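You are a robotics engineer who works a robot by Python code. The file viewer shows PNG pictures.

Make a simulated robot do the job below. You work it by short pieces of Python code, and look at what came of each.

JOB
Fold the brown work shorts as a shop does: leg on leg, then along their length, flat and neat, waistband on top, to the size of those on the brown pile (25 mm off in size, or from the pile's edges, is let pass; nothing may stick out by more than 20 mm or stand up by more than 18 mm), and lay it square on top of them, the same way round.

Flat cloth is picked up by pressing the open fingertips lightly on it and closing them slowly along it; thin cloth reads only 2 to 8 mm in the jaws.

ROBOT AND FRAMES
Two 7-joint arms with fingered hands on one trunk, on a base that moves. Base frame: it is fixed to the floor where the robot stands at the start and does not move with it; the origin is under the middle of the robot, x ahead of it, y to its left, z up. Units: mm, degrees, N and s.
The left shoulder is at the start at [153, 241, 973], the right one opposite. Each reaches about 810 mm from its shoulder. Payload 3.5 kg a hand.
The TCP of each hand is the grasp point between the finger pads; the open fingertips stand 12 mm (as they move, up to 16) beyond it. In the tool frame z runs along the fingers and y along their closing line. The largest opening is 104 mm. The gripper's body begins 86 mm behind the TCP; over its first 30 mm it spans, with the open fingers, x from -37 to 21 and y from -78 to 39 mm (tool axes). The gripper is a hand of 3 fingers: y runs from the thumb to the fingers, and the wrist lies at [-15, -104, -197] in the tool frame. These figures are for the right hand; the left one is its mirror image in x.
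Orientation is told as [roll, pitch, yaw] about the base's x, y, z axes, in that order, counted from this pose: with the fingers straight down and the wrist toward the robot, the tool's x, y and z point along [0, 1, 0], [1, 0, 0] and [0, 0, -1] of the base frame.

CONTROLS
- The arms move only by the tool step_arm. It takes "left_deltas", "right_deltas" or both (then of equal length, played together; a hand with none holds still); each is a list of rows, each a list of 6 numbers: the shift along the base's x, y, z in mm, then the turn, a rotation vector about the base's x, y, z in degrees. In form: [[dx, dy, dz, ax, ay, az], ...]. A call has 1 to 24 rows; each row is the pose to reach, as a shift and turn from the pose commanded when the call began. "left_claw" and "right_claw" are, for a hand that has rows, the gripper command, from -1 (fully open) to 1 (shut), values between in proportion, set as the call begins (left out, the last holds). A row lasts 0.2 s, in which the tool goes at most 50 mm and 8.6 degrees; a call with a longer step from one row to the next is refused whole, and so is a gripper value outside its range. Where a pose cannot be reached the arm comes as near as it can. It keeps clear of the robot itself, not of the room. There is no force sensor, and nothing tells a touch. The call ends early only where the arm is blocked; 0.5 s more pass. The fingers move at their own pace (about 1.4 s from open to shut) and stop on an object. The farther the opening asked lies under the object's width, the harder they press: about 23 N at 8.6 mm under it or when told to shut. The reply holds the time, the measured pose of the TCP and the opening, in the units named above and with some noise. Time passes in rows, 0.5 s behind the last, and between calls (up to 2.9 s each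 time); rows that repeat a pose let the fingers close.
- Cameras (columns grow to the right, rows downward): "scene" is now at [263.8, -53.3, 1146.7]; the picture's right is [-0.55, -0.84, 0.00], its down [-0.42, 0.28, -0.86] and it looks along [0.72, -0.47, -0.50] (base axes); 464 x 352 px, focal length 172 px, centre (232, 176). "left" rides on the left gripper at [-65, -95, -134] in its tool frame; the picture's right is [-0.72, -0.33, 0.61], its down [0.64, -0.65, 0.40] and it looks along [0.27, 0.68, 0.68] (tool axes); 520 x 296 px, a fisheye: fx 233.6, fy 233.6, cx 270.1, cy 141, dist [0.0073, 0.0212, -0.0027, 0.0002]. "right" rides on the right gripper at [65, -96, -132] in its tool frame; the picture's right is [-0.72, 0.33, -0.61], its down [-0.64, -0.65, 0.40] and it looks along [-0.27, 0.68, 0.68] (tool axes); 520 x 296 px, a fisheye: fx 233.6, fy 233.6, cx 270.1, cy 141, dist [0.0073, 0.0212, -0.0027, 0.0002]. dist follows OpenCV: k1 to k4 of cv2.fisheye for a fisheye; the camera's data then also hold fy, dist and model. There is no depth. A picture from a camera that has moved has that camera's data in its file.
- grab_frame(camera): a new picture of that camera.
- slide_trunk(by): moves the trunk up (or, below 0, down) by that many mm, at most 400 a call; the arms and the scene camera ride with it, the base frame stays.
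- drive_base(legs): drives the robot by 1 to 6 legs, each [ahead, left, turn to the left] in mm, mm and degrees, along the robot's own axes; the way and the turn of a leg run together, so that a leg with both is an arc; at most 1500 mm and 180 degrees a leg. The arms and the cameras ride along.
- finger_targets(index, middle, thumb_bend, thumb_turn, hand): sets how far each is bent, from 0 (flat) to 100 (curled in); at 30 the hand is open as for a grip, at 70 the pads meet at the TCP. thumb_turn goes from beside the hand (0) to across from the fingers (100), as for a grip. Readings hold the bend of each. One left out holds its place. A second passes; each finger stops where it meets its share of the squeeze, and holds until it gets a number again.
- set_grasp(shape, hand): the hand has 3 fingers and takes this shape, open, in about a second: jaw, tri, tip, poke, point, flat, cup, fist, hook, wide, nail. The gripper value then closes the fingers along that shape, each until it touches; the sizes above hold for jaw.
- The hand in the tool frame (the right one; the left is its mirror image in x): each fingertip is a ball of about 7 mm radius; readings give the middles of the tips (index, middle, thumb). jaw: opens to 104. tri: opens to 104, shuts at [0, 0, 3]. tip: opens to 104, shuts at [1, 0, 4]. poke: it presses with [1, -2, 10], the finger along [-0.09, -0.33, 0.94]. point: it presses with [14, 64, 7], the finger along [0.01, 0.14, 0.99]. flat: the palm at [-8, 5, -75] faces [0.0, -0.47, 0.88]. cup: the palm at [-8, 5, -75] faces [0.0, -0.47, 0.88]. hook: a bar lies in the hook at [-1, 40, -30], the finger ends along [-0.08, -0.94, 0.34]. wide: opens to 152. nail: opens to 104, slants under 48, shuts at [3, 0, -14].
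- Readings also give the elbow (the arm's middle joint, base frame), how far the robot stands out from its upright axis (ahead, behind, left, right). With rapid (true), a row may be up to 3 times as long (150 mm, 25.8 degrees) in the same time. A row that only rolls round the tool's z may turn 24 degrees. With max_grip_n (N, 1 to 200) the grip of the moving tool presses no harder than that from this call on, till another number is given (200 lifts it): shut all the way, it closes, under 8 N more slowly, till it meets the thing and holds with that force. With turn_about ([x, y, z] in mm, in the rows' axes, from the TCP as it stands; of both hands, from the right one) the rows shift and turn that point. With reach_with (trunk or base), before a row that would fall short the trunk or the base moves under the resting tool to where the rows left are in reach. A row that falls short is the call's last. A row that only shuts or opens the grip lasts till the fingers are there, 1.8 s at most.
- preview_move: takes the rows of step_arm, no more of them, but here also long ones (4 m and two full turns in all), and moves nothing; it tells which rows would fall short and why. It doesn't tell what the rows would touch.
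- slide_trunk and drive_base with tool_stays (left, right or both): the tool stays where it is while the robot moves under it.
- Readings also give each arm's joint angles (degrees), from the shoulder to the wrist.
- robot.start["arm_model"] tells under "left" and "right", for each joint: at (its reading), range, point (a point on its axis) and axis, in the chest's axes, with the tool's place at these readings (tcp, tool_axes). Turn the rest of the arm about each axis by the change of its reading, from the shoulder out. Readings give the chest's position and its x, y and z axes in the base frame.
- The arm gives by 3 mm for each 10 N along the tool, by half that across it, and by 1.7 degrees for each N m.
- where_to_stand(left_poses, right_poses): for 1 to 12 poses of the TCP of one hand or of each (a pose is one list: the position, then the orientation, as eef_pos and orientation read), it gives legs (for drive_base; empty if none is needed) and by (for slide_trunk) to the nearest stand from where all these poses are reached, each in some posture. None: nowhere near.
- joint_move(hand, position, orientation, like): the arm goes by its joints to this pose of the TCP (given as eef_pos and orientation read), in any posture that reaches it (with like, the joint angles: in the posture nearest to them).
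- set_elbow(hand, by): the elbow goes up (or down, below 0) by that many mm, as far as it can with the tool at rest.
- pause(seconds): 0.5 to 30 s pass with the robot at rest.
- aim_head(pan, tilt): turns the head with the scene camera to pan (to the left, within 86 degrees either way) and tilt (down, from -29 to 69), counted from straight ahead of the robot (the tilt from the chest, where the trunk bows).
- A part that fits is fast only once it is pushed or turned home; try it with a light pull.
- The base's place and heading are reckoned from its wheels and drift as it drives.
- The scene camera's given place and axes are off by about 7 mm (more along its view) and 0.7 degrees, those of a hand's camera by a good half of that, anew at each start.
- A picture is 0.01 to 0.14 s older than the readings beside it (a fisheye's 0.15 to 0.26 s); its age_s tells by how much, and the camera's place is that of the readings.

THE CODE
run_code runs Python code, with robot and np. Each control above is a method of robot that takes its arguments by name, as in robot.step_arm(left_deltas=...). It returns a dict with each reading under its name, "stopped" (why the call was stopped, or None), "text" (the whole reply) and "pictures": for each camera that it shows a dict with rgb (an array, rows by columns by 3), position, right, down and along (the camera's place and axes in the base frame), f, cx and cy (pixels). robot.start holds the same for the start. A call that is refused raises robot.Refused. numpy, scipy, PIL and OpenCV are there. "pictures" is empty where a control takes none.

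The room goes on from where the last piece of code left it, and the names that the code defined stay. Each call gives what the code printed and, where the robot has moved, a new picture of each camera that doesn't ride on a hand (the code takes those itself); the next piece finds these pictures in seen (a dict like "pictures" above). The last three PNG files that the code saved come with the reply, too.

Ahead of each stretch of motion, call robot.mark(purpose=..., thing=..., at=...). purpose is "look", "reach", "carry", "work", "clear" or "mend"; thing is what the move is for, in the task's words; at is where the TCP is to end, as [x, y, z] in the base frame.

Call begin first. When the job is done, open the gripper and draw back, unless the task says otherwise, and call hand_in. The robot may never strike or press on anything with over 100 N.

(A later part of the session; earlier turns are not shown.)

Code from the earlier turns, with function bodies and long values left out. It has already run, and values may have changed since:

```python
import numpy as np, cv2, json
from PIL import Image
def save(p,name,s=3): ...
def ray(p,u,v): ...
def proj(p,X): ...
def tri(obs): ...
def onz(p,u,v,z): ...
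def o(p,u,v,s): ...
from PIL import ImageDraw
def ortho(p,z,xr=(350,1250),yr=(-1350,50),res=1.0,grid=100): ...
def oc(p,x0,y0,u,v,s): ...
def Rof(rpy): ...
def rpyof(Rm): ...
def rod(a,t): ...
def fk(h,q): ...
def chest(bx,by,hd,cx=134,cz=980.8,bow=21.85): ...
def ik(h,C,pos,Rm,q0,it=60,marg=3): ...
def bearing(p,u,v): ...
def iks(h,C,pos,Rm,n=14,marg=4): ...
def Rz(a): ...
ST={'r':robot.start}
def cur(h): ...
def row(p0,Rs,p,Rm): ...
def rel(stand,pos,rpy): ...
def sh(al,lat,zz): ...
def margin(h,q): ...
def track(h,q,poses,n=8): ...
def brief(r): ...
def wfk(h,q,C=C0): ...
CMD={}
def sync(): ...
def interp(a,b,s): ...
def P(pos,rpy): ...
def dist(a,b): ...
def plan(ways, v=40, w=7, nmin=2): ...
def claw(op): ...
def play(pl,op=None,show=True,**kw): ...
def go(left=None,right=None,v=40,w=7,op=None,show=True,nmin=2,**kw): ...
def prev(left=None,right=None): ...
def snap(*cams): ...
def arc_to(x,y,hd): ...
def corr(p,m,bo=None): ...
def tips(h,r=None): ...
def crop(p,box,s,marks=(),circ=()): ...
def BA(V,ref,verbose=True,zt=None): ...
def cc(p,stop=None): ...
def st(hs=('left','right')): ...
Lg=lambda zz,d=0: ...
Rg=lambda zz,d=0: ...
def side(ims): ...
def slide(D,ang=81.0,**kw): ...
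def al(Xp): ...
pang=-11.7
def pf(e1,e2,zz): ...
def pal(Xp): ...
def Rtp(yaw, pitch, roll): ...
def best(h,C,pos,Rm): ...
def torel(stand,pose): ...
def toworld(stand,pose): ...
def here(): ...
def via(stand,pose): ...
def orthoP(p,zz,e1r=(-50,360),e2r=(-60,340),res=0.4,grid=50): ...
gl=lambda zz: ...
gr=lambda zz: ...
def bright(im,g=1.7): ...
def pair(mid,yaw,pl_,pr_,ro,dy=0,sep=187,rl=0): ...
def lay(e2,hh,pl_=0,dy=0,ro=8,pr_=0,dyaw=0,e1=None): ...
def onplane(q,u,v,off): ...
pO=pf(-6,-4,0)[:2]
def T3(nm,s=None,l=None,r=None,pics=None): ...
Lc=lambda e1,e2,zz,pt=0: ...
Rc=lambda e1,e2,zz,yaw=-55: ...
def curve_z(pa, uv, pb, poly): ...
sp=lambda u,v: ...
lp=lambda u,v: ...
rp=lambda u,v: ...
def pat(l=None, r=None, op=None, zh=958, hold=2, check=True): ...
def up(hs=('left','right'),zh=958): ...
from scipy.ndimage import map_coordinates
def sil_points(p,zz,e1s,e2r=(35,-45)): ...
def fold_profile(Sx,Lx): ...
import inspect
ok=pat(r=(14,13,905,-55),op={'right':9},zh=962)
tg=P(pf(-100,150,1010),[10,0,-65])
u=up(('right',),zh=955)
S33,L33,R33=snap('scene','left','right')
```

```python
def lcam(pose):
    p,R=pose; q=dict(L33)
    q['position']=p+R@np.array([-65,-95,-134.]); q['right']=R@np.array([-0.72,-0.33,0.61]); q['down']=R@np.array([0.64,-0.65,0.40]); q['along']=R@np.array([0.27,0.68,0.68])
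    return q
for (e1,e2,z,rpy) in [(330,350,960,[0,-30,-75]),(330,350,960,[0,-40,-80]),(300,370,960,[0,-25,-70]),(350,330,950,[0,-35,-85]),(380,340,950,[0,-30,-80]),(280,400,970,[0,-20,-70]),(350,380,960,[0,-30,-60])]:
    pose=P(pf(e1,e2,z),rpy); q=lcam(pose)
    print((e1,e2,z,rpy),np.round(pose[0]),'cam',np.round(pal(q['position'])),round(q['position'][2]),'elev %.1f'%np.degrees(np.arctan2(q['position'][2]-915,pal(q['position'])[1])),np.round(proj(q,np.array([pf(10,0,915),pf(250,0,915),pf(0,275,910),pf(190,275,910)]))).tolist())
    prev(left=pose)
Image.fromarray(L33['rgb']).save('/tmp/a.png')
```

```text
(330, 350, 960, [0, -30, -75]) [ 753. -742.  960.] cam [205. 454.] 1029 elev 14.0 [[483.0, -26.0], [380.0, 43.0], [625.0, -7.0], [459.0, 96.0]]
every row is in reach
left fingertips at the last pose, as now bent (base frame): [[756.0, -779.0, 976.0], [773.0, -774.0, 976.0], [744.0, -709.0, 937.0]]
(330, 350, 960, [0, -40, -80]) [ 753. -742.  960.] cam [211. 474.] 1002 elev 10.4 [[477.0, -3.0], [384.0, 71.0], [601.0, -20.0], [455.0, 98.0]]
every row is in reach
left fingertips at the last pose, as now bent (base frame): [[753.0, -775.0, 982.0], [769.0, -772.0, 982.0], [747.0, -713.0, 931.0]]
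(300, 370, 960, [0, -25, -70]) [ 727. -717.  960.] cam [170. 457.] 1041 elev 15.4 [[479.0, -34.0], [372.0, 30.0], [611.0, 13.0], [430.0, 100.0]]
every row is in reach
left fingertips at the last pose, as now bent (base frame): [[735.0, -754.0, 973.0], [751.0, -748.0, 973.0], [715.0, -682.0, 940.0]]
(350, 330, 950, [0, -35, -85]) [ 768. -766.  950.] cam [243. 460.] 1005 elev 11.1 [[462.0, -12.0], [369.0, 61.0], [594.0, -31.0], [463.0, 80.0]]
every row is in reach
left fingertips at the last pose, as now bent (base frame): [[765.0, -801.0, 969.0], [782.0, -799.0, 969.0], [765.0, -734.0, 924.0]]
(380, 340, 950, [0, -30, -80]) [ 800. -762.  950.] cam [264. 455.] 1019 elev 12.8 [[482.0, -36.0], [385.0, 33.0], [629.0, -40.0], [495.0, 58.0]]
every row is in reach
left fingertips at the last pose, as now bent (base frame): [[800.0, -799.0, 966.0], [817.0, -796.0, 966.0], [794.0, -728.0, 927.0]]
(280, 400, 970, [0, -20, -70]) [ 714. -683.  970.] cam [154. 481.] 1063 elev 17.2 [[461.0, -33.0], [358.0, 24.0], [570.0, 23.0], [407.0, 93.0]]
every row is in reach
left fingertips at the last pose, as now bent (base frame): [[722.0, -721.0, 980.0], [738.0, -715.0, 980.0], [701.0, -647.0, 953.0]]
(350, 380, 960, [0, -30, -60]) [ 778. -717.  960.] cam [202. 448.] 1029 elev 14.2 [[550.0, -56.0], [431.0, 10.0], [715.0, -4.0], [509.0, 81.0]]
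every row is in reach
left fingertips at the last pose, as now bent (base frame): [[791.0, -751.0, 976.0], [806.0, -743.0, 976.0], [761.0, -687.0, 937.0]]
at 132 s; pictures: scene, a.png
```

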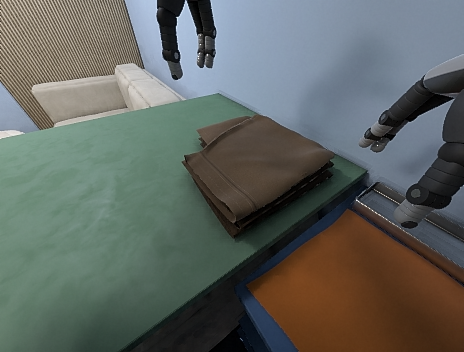

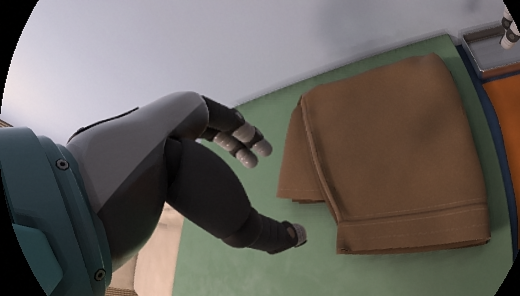

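```python
for (e1,e2,z,rpy) in [(280,370,970,[0,-40,-100]),(260,380,970,[0,-45,-95]),(240,380,975,[0,-50,-90]),(300,360,970,[0,-45,-105]),(220,390,980,[0,-50,-85]),(260,380,980,[0,-55,-95])]:
    pose=P(pf(e1,e2,z),rpy); q=lcam(pose)
    print((e1,e2,z,rpy),np.round(pose[0]),'cam',np.round(pal(q['position'])),round(q['position'][2]),'elev %.1f'%np.degrees(np.arctan2(q['position'][2]-915,pal(q['position'])[1])),np.round(proj(q,np.array([pf(10,0,915),pf(250,0,915),pf(0,275,910),pf(190,275,910)]))).tolist())
    prev(left=pose)
print(ST['r']['text'][:1500])
```

```text
(280, 370, 970, [0, -40, -100]) [ 708. -712.  970.] cam [210. 527.] 1012 elev 10.4 [[401.0, 55.0], [324.0, 123.0], [486.0, 37.0], [381.0, 137.0]]
every row is in reach
left fingertips at the last pose, as now bent (base frame): [[696.0, -744.0, 992.0], [713.0, -747.0, 992.0], [713.0, -683.0, 941.0]]
(260, 380, 970, [0, -45, -95]) [ 690. -699.  970.] cam [177. 533.] 998 elev 8.8 [[416.0, 62.0], [337.0, 129.0], [494.0, 45.0], [378.0, 149.0]]
every row is in reach
left fingertips at the last pose, as now bent (base frame): [[682.0, -729.0, 995.0], [699.0, -730.0, 995.0], [693.0, -671.0, 939.0]]
(240, 380, 975, [0, -50, -90]) [ 671. -695.  975.] cam [143. 527.] 988 elev 7.9 [[433.0, 69.0], [352.0, 138.0], [507.0, 56.0], [379.0, 166.0]]
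every row is in reach
left fingertips at the last pose, as now bent (base frame): [[665.0, -723.0, 1003.0], [682.0, -723.0, 1003.0], [671.0, -670.0, 941.0]]
(300, 360, 970, [0, -45, -105]) [ 725. -726.  970.] cam [244. 525.] 998 elev 8.9 [[404.0, 69.0], [329.0, 137.0], [489.0, 39.0], [395.0, 136.0]]
every row is in reach
left fingertips at the last pose, as now bent (base frame): [[712.0, -754.0, 995.0], [728.0, -759.0, 995.0], [732.0, -700.0, 939.0]]
(220, 390, 980, [0, -50, -85]) [ 653. -681.  980.] cam [111. 528.] 993 elev 8.4 [[440.0, 67.0], [358.0, 135.0], [508.0, 66.0], [374.0, 172.0]]
left hand would fall short: row 1 (row 1: joint 4 at its end (1 is at the shoulder); short by 49.0 mm and 13.0 degrees; the last pose is in reach with the trunk moved by 100.0 mm; with reach_with the robot looks for a place from which the rows are in reach)
left fingertips at the last pose, as now bent (base frame): [[650.0, -709.0, 1008.0], [667.0, -708.0, 1008.0], [651.0, -656.0, 946.0]]
(260, 380, 980, [0, -55, -95]) [ 690. -699.  980.] cam [176. 536.] 979 elev 6.8 [[437.0, 86.0], [358.0, 155.0], [511.0, 60.0], [394.0, 169.0]]
every row is in reach
left fingertips at the last pose, as now bent (base frame): [[682.0, -724.0, 1010.0], [699.0, -725.0, 1010.0], [692.0, -677.0, 944.0]]
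clock: 130.2
left_eef_pos: [574.0, -825.0, 1075.0]
left_orientation: [-0.2, 0.0, -69.8]
left_opening: 66.4
left_shape: jaw
left_bend: [45.0, 45.0, 44.0, 99.0]
left_fingertips: [[-5.8, 40.1, 4.3], [10.9, 39.7, 3.8], [-0.3, -40.4, 2.8]]
left_joint angles: [152.7, 39.5, -86.6, 94.9, 96.5, -91.7, 49.6]
left_elbow: [681.0, -510.0, 1141.0]
right_eef_pos: [290.7, -850.4, 1010.2]
right_orientation: [9.8, -0.4, -64.9]
right_opening: 97.1
right_shape: jaw
right_bend: [30.0, 30.0, 35.0, 97.0]
right_fingertips: [[5.7, 57.3, 3.6], [-10.8, 59.0, 4.1], [0.0, -58.4, 1.0]]
right_joint angles: [151.8, 39.4, -80.2, 125.4, 98.1, -92.0, 95.0]
right_elbow: [-43.0, -897.0, 1140.0]
right joints allow a turn about the tool's z of: [110.0, -230.0]
trunk travel left (down, up): [-76.0, 678.0]
robot x, y, heading: [157.8, -405.1, -62.1]
stands out: [640.0, 240.0, 480.0, 480.0]
chest position: [221.1, -520.5, 982.2]
chest axes: [[0.4367, -0.8198, -0.3703], [0.8826, 0.4702, 0.0], [0.1741, -0.3268, 0.9289]]
head pan, tilt: [14.9, 42.0]
at 134 s; pictures: scene
```

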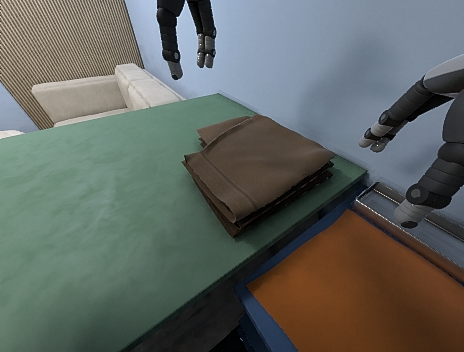

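```python
tg=P(pf(280,370,980),[0,-40,-100])
robot.mark(purpose="clear",thing="brown work shorts",at=[float(x) for x in tg[0]])
go(left=tg,v=30,w=7,op={'left':104},show=False)
st()
S34,L34=snap('scene','left')
Ls=[snap('left')[0] for _ in range(5)]
La=dict(Ls[-1]); La['rgb']=np.mean([x['rgb'].astype(float) for x in Ls],0).round().astype(np.uint8)
bright(crop(La,(280,0,520,220),5),1.3).save('/tmp/a.png')
# elevation view: project onto the vertical plane e2=const
def elev(p,e2,e1r=(-40,330),zr=(850,950),res=0.25):
    a1=np.arange(e1r[1],e1r[0],-res); az=np.arange(zr[1],zr[0],-res); E1,Z=np.meshgrid(a1,az); an=np.radians(pang)
    W=np.stack([pO[0]+E1*np.cos(an)-e2*np.sin(an),pO[1]+E1*np.sin(an)+e2*np.cos(an),Z],-1)
    uv=proj(p,W).astype(np.float32); im=cv2.remap(p['rgb'],uv[...,0],uv[...,1],cv2.INTER_CUBIC)
    im=Image.fromarray(np.clip(im.astype(float)*1.3,0,255).astype(np.uint8)); d=ImageDraw.Draw(im,'RGBA')
    for z in range(860,950,10):
        r_=(zr[1]-z)/res; d.line([(0,r_),(im.width,r_)],fill=(255,255,255,90)); d.text((2,r_),str(z),fill=(255,0,0,255))
    for x in range(0,330,50):
        c_=(e1r[1]-x)/res; d.line([(c_,0),(c_,im.height)],fill=(255,255,255,70)); d.text((c_+2,2),str(x),fill=(255,0,0,255))
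    return im
a=elev(cc(La),10); b=elev(cc(La),276)
W=Image.new('RGB',(a.width,a.height*2)); W.paste(a,(0,0)); W.paste(b,(0,a.height)); W.save('/tmp/b.png')
```

```text
left err [ 0.3  1.1 -0.1] [-0.1  0.1  0. ] pos [ 708.  -711.4  979.9] op 97.0 bend [31.0, 30.0, 34.0, 97.0] tipz [1007.4 1007.9  934. ] elb [695.0, -257.0, 962.0]
right err [0.3 0.1 0.2] [-0.3  0.1  0.2] pos [ 291.3 -850.7 1010.2] op 97.1 bend [30.0, 30.0, 35.0, 97.0] tipz [1000.8  997.5 1002. ] elb [-42.0, -897.0, 1140.0]
at 137 s; pictures: scene, a.png, b.png
```

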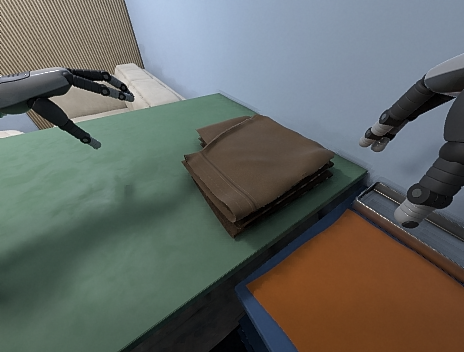

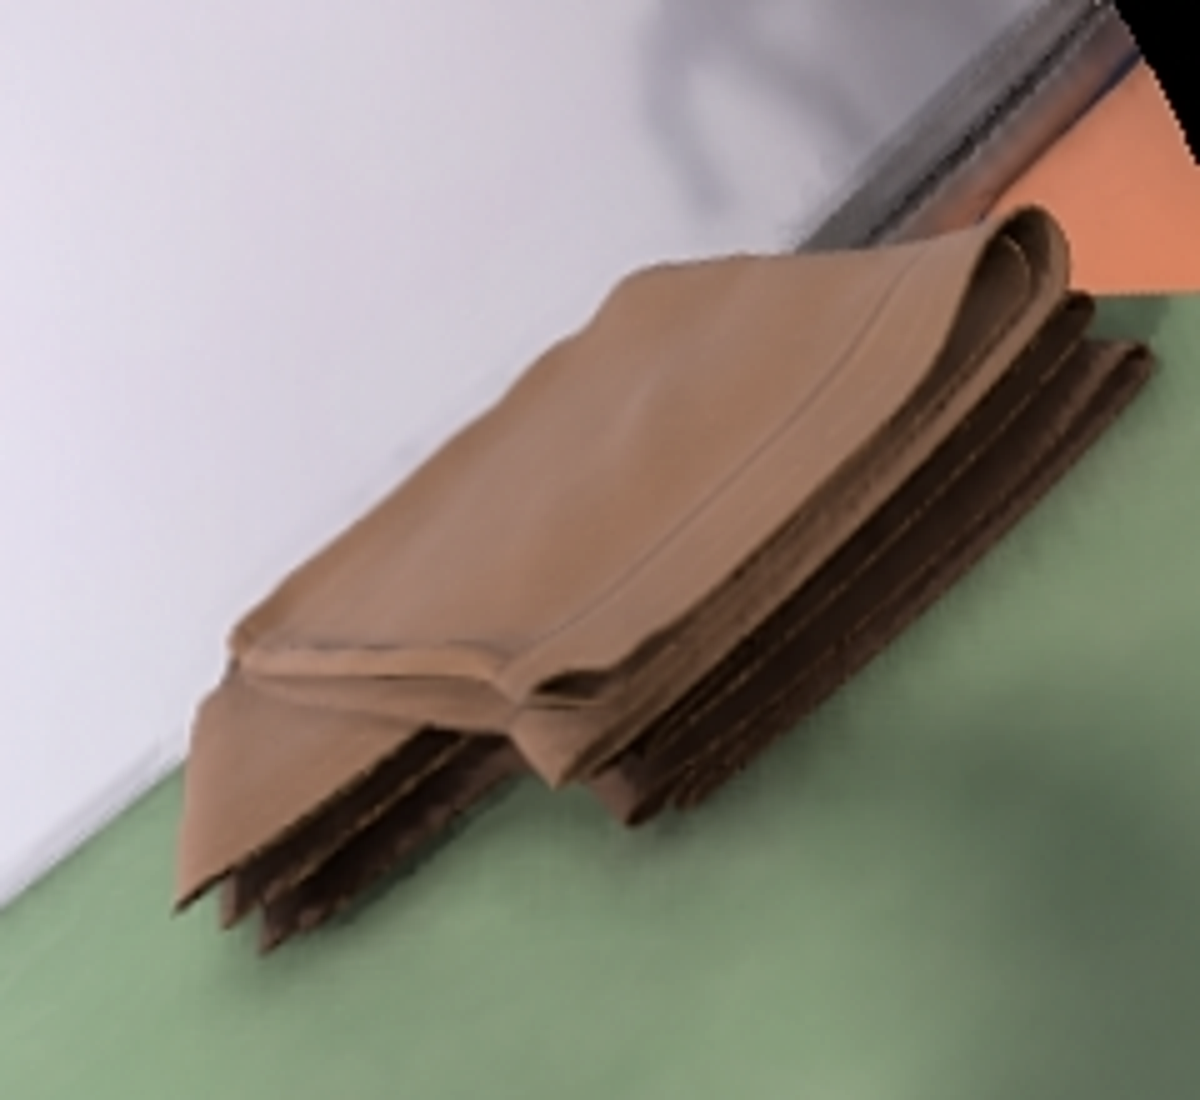

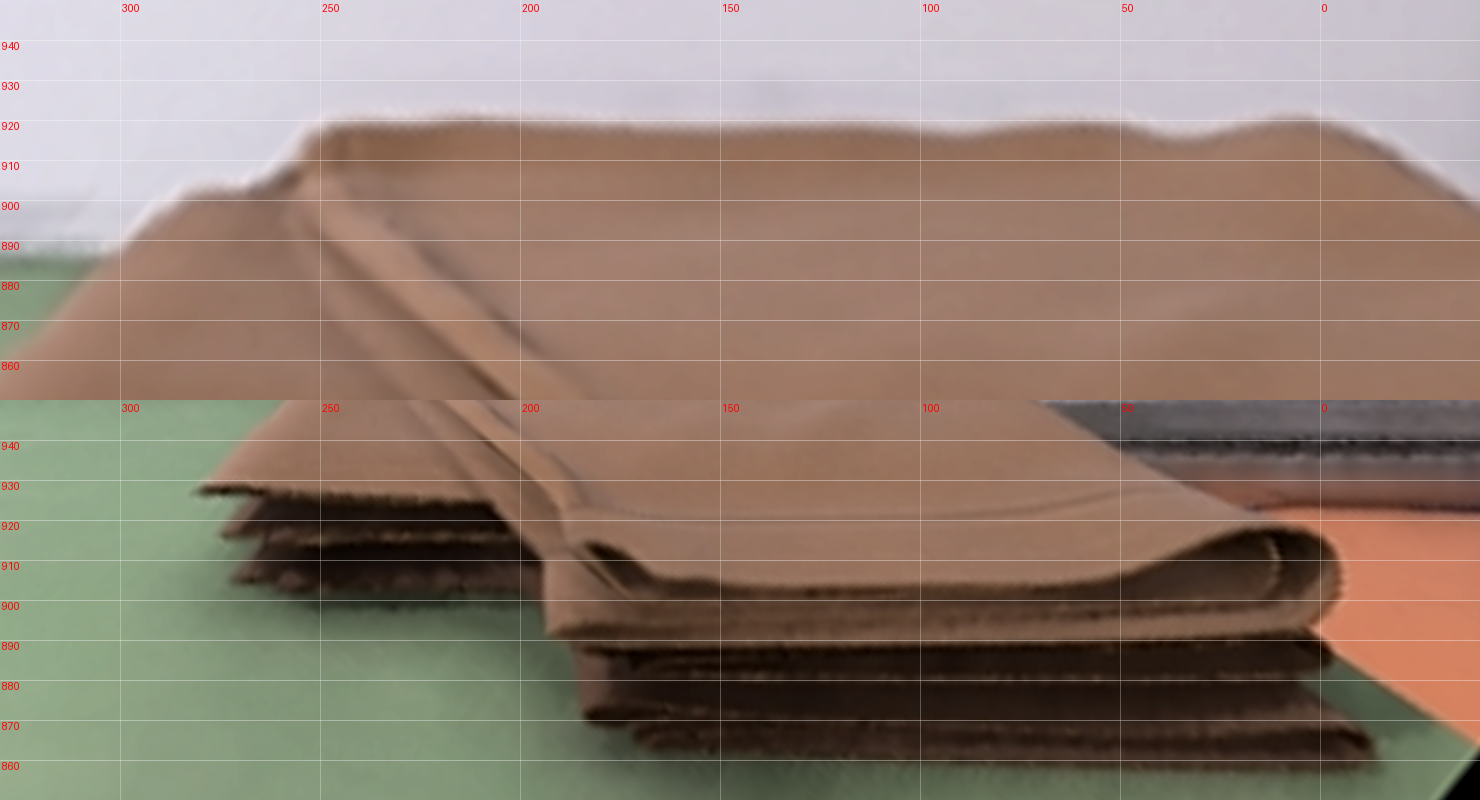

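```python
def avg(cam,n=5):
    Ls=[snap(cam)[0] for _ in range(n)]
    A=dict(Ls[-1]); A['rgb']=np.mean([x['rgb'].astype(float) for x in Ls],0).round().astype(np.uint8); return A
def edge_along(p,pts):
    uv=proj(p,pts); ch=np.stack([map_coordinates(p['rgb'][...,k].astype(float),[uv[:,1],uv[:,0]],order=1) for k in range(3)],1)
    a=np.median(ch[:12],0); b=np.median(ch[-12:],0); t=(ch-a)@(b-a)/((b-a)@(b-a)); return np.argmax(t>0.5)
def fold_z(A,e2=10,e1s=np.arange(0,251,10)):
    p=cc(A); zs=np.arange(902,935,0.2)
    return np.array([zs[edge_along(p,np.array([pf(e1,e2,z) for z in zs]))] for e1 in e1s])
F0=fold_z(La); print(dict(zip(range(0,251,10),np.round(F0,1))))
def roll_z(A,e1=8,e2s=np.arange(10,271,10)):
    p=cc(A); zs=np.arange(904,930,0.2)
    return np.array([zs[edge_along(p,np.array([pf(e1,e2,z) for z in zs]))] for e2 in e2s])
C0=roll_z(La); print(dict(zip(range(10,271,10),np.round(C0,1))))
def elev2(p,e1,e2r=(-40,320),zr=(850,950),res=0.25):
    a2=np.arange(e2r[1],e2r[0],-res); az=np.arange(zr[1],zr[0],-res); E2,Z=np.meshgrid(a2,az); an=np.radians(pang)
    W=np.stack([pO[0]+e1*np.cos(an)-E2*np.sin(an),pO[1]+e1*np.sin(an)+E2*np.cos(an),Z],-1)
    uv=proj(p,W).astype(np.float32); im=cv2.remap(p['rgb'],uv[...,0],uv[...,1],cv2.INTER_CUBIC)
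    im=Image.fromarray(np.clip(im.astype(float)*1.6,0,255).astype(np.uint8)); d=ImageDraw.Draw(im,'RGBA')
    for z in range(860,950,10):
        r_=(zr[1]-z)/res; d.line([(0,r_),(im.width,r_)],fill=(255,255,255,90)); d.text((2,r_),str(z),fill=(255,0,0,255))
    for x in range(0,320,50):
        c_=(e2r[1]-x)/res; d.line([(c_,0),(c_,im.height)],fill=(255,255,255,70)); d.text((c_+2,2),str(x),fill=(255,0,0,255))
    return im
Sa=avg('scene',6); Ra=avg('right',6)
ims=[elev2(cc(La),8),elev2(cc(Sa),-3),elev2(cc(Ra),-3)]
W=Image.new('RGB',(ims[0].width,ims[0].height*3))
for i,x in enumerate(ims): W.paste(x,(0,i*x.height))
W.save('/tmp/a.png')
print(np.round(pal(cc(La)['position'])),cc(La)['position'][2])
```

```text
{0: np.float64(919.8), 10: np.float64(920.2), 20: np.float64(918.6), 30: np.float64(916.4), 40: np.float64(916.8), 50: np.float64(919.2), 60: np.float64(920.0), 70: np.float64(919.4), 80: np.float64(918.4), 90: np.float64(917.2), 100: np.float64(918.0), 110: np.float64(919.0), 120: np.float64(919.4), 130: np.float64(919.0), 140: np.float64(918.8), 150: np.float64(918.6), 160: np.float64(918.6), 170: np.float64(918.6), 180: np.float64(919.0), 190: np.float64(919.6), 200: np.float64(920.2), 210: np.float64(921.0), 220: np.float64(920.4), 230: np.float64(919.6), 240: np.float64(919.8), 250: np.float64(917.8)}
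{10: np.float64(920.2), 20: np.float64(922.4), 30: np.float64(923.6), 40: np.float64(924.6), 50: np.float64(925.0), 60: np.float64(925.4), 70: np.float64(925.4), 80: np.float64(924.0), 90: np.float64(923.8), 100: np.float64(923.2), 110: np.float64(922.8), 120: np.float64(922.4), 130: np.float64(922.4), 140: np.float64(920.8), 150: np.float64(919.6), 160: np.float64(919.8), 170: np.float64(921.2), 180: np.float64(923.6), 190: np.float64(926.2), 200: np.float64(914.6), 210: np.float64(914.8), 220: np.float64(915.4), 230: np.float64(915.4), 240: np.float64(924.2), 250: np.float64(904.0), 260: np.float64(911.0), 270: np.float64(916.0)}
[208. 529.] 1020.1324644665625
at 139 s; pictures: a.png
```

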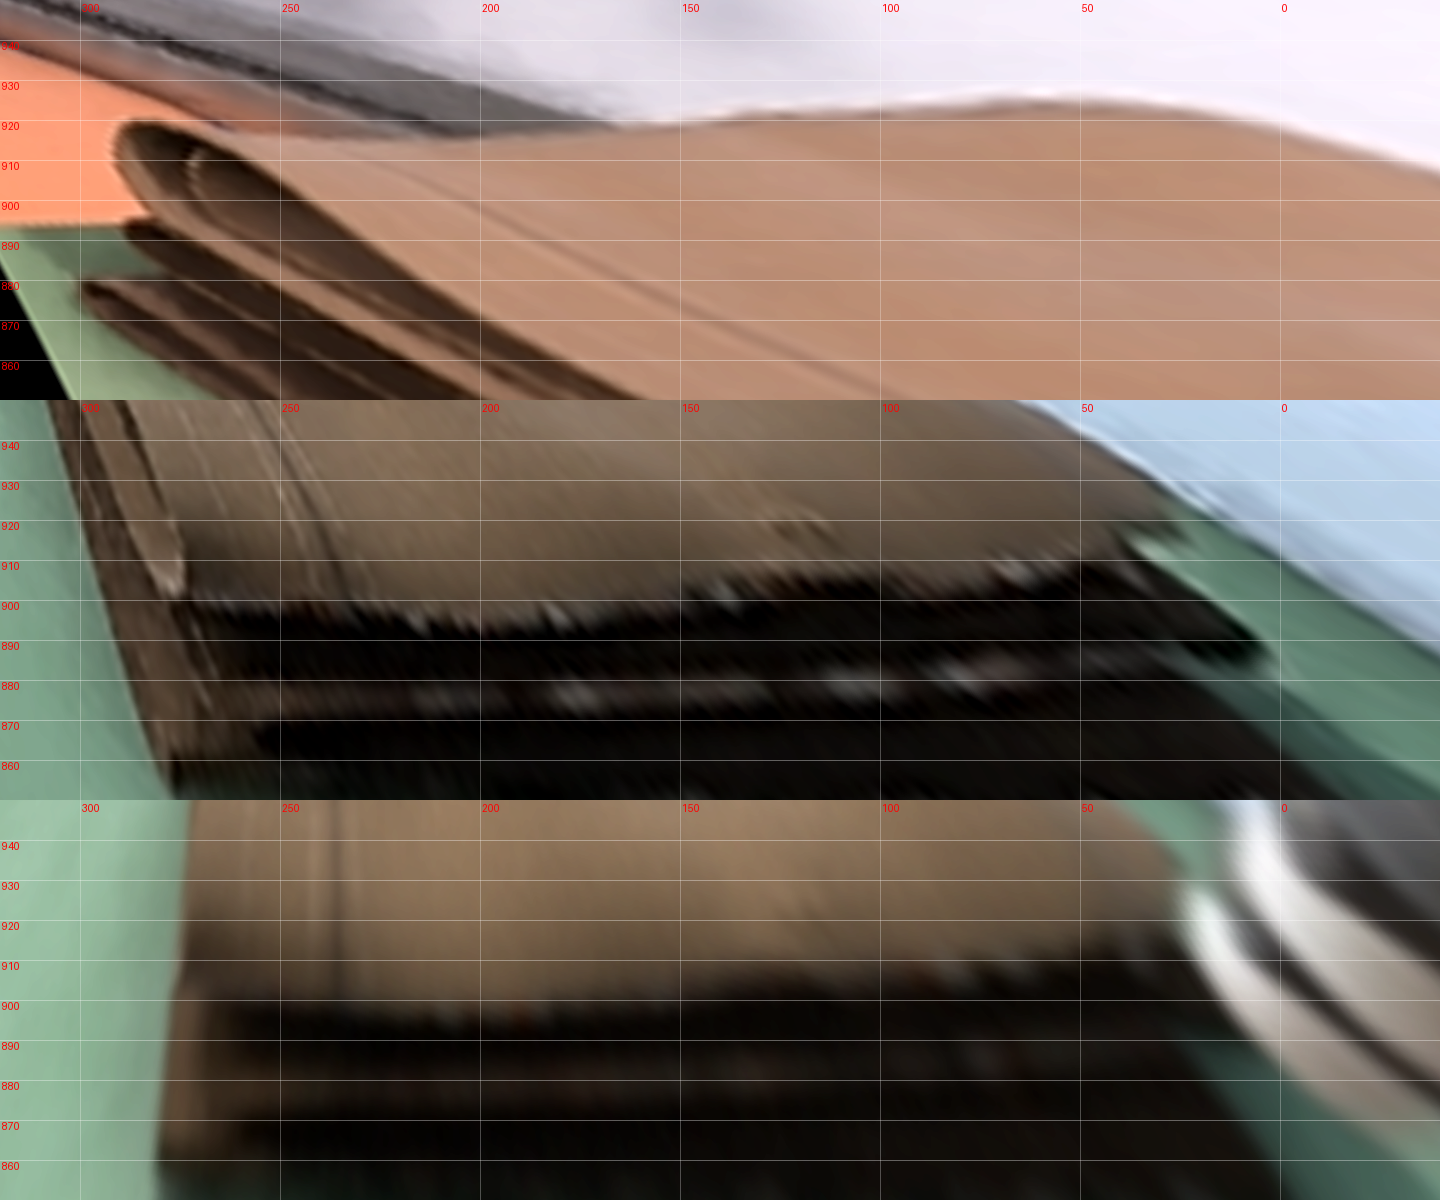

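```python
for yaw in (-90,-80,-70):
    print(yaw); prev(right=[P(pf(10,58,962),[0,0,yaw]),P(pf(10,58,904),[0,0,yaw]),P(pf(9,125,950),[0,0,yaw]),P(pf(9,125,904),[0,0,yaw]),P(pf(9,245,950),[0,0,yaw]),P(pf(9,245,904),[0,0,yaw])])
```

```text
-90
every row is in reach
right fingertips at the last pose, as now bent (base frame): [[423.0, -838.0, 901.0], [406.0, -839.0, 900.0], [417.0, -721.0, 903.0]]
-80
every row is in reach
right fingertips at the last pose, as now bent (base frame): [[433.0, -836.0, 901.0], [417.0, -840.0, 900.0], [407.0, -722.0, 903.0]]
-70
every row is in reach
right fingertips at the last pose, as now bent (base frame): [[443.0, -832.0, 901.0], [427.0, -839.0, 900.0], [397.0, -724.0, 903.0]]
at 141 s; pictures: scene
```

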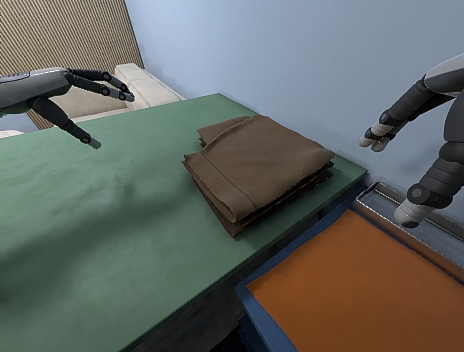

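```python
robot.mark(purpose="work",thing="brown work shorts: press the centre roll flat",at=[float(x) for x in pf(11,58,904)])
ok=pat(r=(11,58,904,-90),op={'right':18},zh=965)
Lp=snap('left')[0]
go(right=up(('right',),zh=950)['right'],v=25,show=False)
Lb=avg('left',4)
def rep(A):
    print('fold',[int(round(x)) for x in fold_z(A)]); print('roll',[int(round(x)) for x in roll_z(A)])
rep(La); rep(Lb)
side([bright(crop(x,(370,20,510,130),4),1.3) for x in (La,Lp,Lb)]).save('/tmp/a.png')
ims=[elev2(cc(La),8),elev2(cc(Lb),8)]
W=Image.new('RGB',(ims[0].width,ims[0].height*2))
for i,x in enumerate(ims): W.paste(x,(0,i*x.height))
W.save('/tmp/b.png')
```

```text
right err [0.7 0.8 7.3] [-0.6 -0.5  0. ] pos [ 381.7 -962.6  911.3] op 18.9 bend [64.0, 63.0, 62.0, 100.0] tipz [900.3 899.7 901.3] elb [90.0, -907.0, 1118.0]
fold [920, 920, 919, 916, 917, 919, 920, 919, 918, 917, 918, 919, 919, 919, 919, 919, 919, 919, 919, 920, 920, 921, 920, 920, 920, 918]
roll [920, 922, 924, 925, 925, 925, 925, 924, 924, 923, 923, 922, 922, 921, 920, 920, 921, 924, 926, 915, 915, 915, 915, 924, 904, 911, 916]
fold [919, 920, 921, 921, 920, 920, 920, 920, 918, 917, 918, 919, 919, 919, 919, 918, 918, 919, 919, 919, 920, 921, 920, 920, 920, 918]
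roll [921, 922, 923, 923, 924, 923, 923, 922, 921, 920, 921, 921, 921, 920, 919, 919, 922, 925, 927, 915, 914, 915, 916, 917, 906, 911, 917]
at 146 s; pictures: scene, a.png, b.png
```

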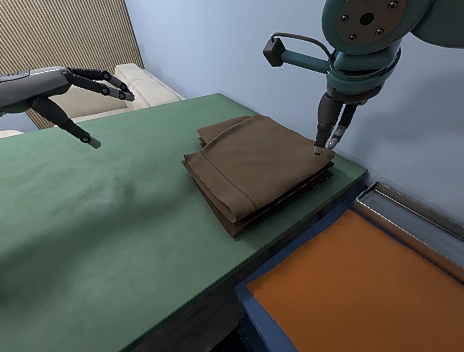

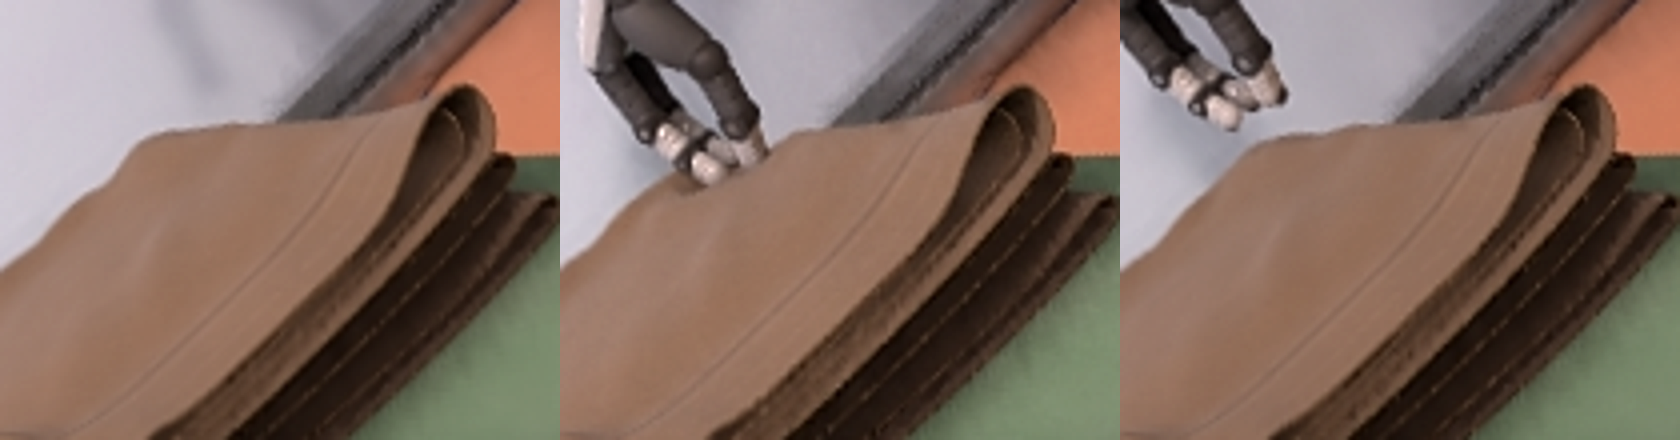

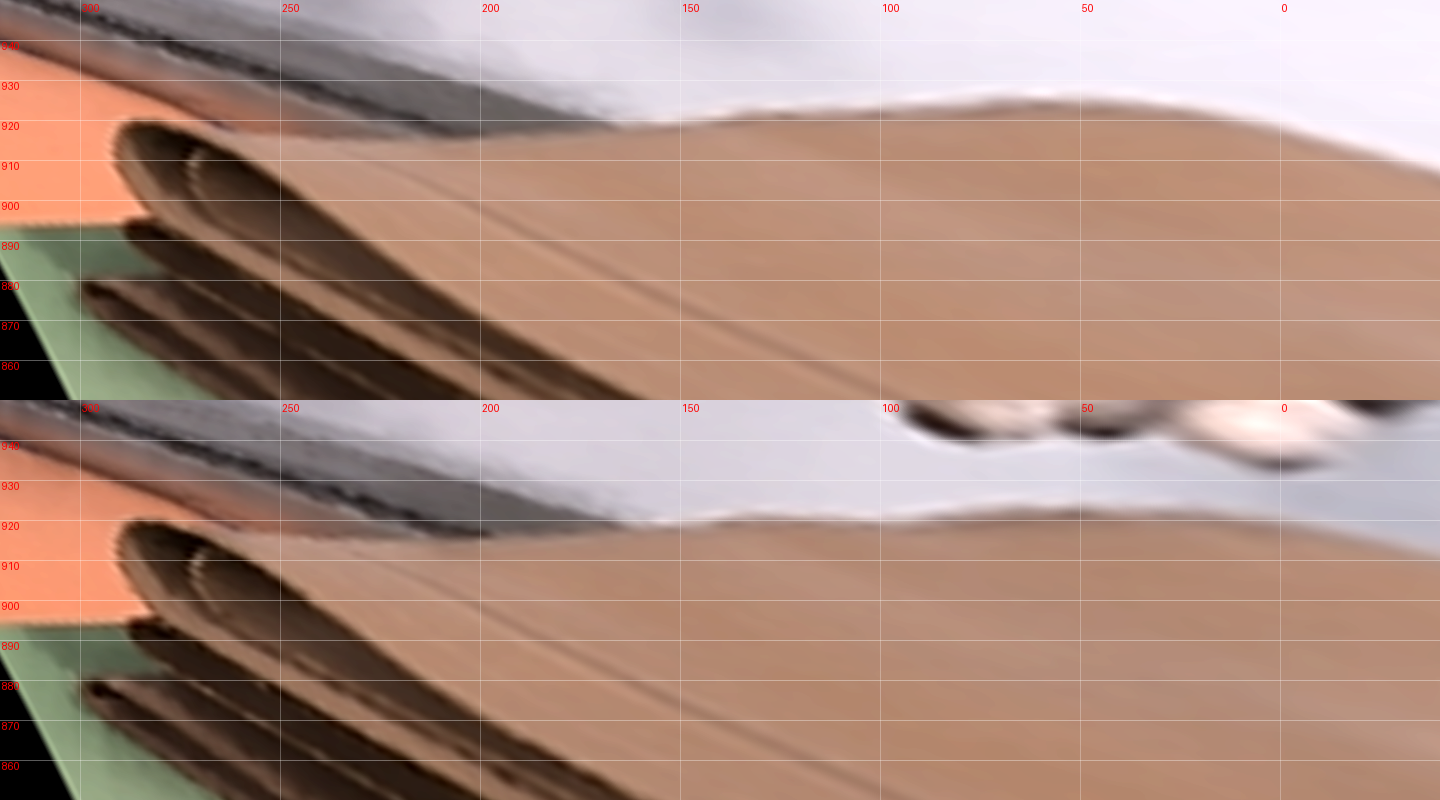

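```python
def press(e1,e2,z,yaw,op,zh=948,hold=8,slow=3.0,zrel=940,look=None):
    a=P(pf(e1,e2,zh),[0,0,yaw]); m=P(pf(e1,e2,z+30),[0,0,yaw]); b=P(pf(e1,e2,z),[0,0,yaw])
    t=robot.preview_move(right_deltas=[row(*CMD['right'],*p) for p in (a,b)])['text']
    if not t.startswith('every'): print(t); return False
    p1=plan({'right':[a,m]},v=35,w=8)
    p1['right']+=[interp(m,b,s) for s in (0.35,0.65,0.88,1.0)]+[b]*hold
    play(p1,{'right':op},show=False); st(['right'])
    if look is not None: look.append(snap('left')[0])
    zs=list(np.arange(z+5,zrel,slow))+[zh]
    play({'right':[P(pf(e1,e2,x),[0,0,yaw]) for x in zs]},None,show=False); return True
robot.mark(purpose="work",thing="brown work shorts: press the near corner flat",at=[float(x) for x in pf(21,38,905)])
lk=[]
press(21,38,905,-72,38,look=lk)
Lc_=avg('left',4)
rep(Lb); rep(Lc_)
side([bright(crop(x,(370,20,510,130),4),1.3) for x in (Lb,lk[0],Lc_)]).save('/tmp/a.png')
ims=[elev2(cc(Lb),8),elev2(cc(Lc_),8),elev(cc(Lc_),10)]
W=Image.new('RGB',(ims[2].width,ims[0].height*3))
for i,x in enumerate(ims): W.paste(x,(0,i*x.height))
W.save('/tmp/b.png')
```

```text
right err [0.3 0.2 3.7] [-0.3  0.1 -0. ] pos [ 387.1 -984.8  908.7] op 38.4 bend [56.0, 56.0, 56.0, 100.0] tipz [899.2 898.3 898.6] elb [63.0, -921.0, 1101.0]
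fold [919, 920, 921, 921, 920, 920, 920, 920, 918, 917, 918, 919, 919, 919, 919, 918, 918, 919, 919, 919, 920, 921, 920, 920, 920, 918]
roll [921, 922, 923, 923, 924, 923, 923, 922, 921, 920, 921, 921, 921, 920, 919, 919, 922, 925, 927, 915, 914, 915, 916, 917, 906, 911, 917]
fold [918, 919, 916, 916, 917, 918, 920, 920, 918, 917, 918, 919, 919, 919, 919, 918, 919, 919, 919, 920, 920, 921, 920, 920, 920, 918]
roll [919, 921, 922, 922, 923, 922, 922, 920, 920, 920, 920, 920, 921, 920, 919, 919, 923, 925, 916, 914, 914, 915, 916, 924, 906, 911, 917]
at 152 s; pictures: scene, a.png, b.png
```

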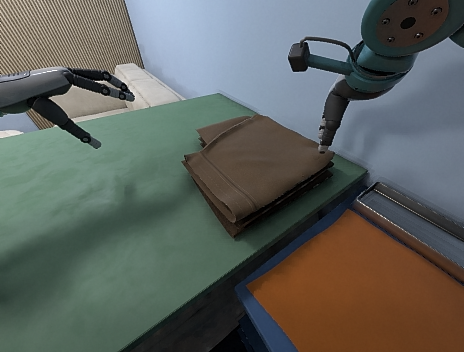

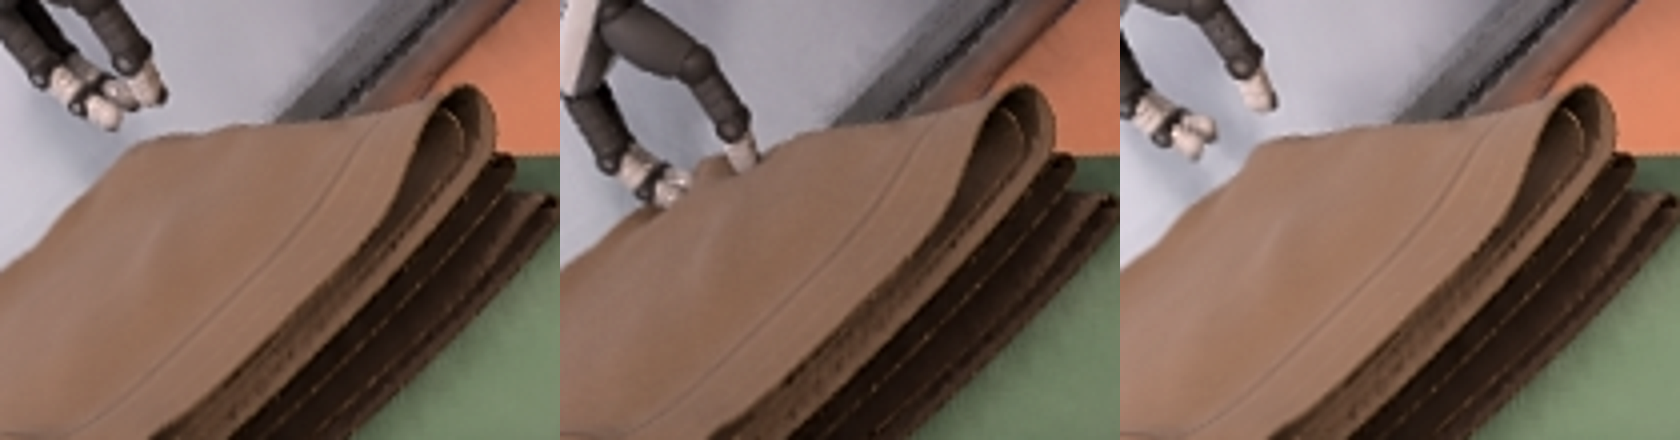

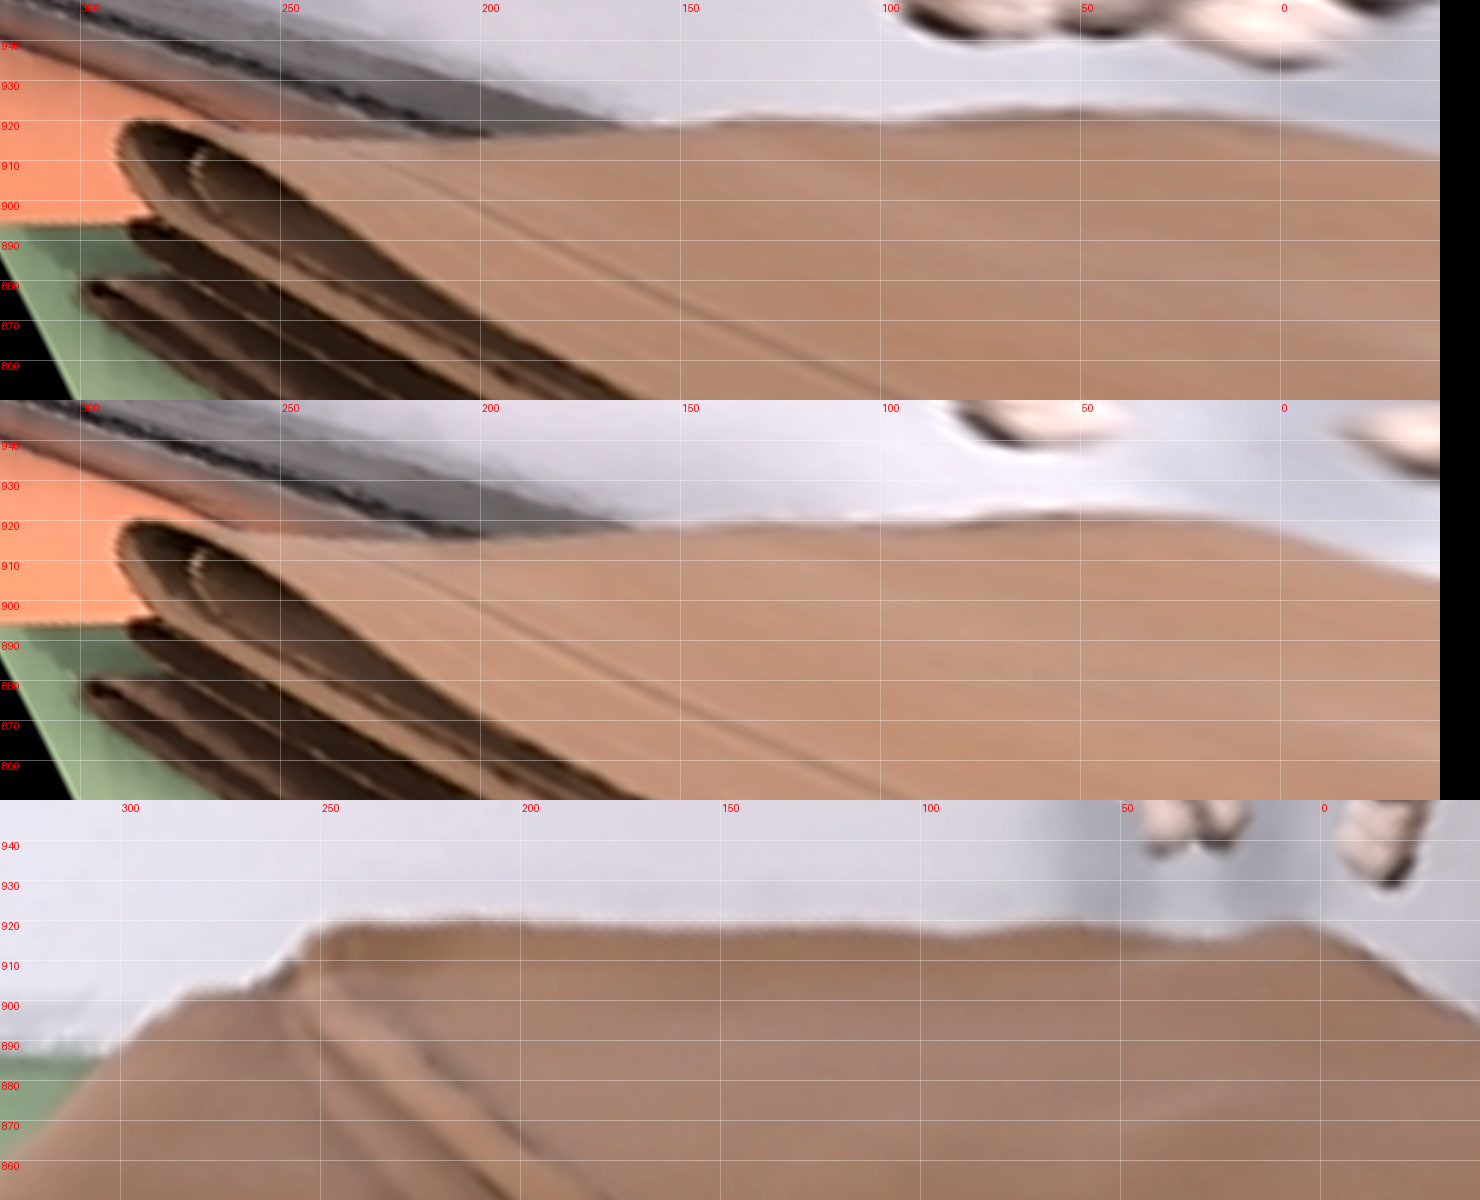

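```python
robot.mark(purpose="work",thing="brown work shorts: press the waistband's fold flat",at=[float(x) for x in pf(11,250,904)])
lk=[]
ok=press(11,250,904,-78,18,hold=4,slow=4.0,zrel=936,look=lk)
if ok:
    tg=P(pf(-100,150,1010),[10,0,-65])
    robot.mark(purpose="clear",thing="brown work shorts",at=[float(x) for x in tg[0]])
    go(right=[P(pf(-12,228,982),[2,0,-75]),tg],v=30,op={'right':104},show=False)
    st()
    Ld=avg('left',4); Sd=avg('scene',4); Rd=avg('right',3)
    rep(Lc_); rep(Ld)
    side([bright(crop(x,(370,20,510,130),4),1.3) for x in (Lc_,lk[0],Ld)]).save('/tmp/a.png')
    ims=[elev(cc(Ld),276),elev2(cc(Ld),8),elev(cc(Ld),10)]
    W=Image.new('RGB',(ims[2].width,ims[0].height*3))
    for i,x in enumerate(ims): W.paste(x,(0,i*x.height))
    W.save('/tmp/b.png')
    side([orthoP(cc(Sd),905,res=0.6),orthoP(cc(Rd),905,res=0.6)]).save('/tmp/c.png')
```

```text
right err [ 0.  -0.5  3.6] [-0.4 -0.2  0. ] pos [ 420.  -775.9  907.6] op 16.6 bend [65.0, 65.0, 64.0, 100.0] tipz [897.2 897.2 898.8] elb [167.0, -848.0, 1149.0]
left err [0.3 0.3 0.2] [ 0.1 -0.   0. ] pos [ 708.  -712.2  980.2] op 97.0 bend [31.0, 30.0, 34.0, 97.0] tipz [1007.5 1008.   934.4] elb [695.0, -258.0, 964.0]
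right err [0.1 0.8 0.2] [-0.  -0.1  0. ] pos [ 291.1 -850.  1010.2] op 101.0 bend [33.0, 30.0, 32.0, 97.0] tipz [1000.9  997.6 1001.4] elb [-37.0, -904.0, 1131.0]
fold [918, 919, 916, 916, 917, 918, 920, 920, 918, 917, 918, 919, 919, 919, 919, 918, 919, 919, 919, 920, 920, 921, 920, 920, 920, 918]
roll [919, 921, 922, 922, 923, 922, 922, 920, 920, 920, 920, 920, 921, 920, 919, 919, 923, 925, 916, 914, 914, 915, 916, 924, 906, 911, 917]
fold [918, 919, 917, 916, 916, 918, 920, 919, 918, 917, 918, 919, 919, 919, 919, 919, 919, 919, 920, 920, 921, 921, 921, 920, 920, 918]
roll [919, 921, 922, 922, 923, 922, 921, 920, 919, 918, 918, 918, 919, 920, 918, 919, 922, 925, 927, 914, 915, 914, 914, 924, 914, 917, 907]
at 159 s; pictures: scene, a.png, b.png, c.png
```

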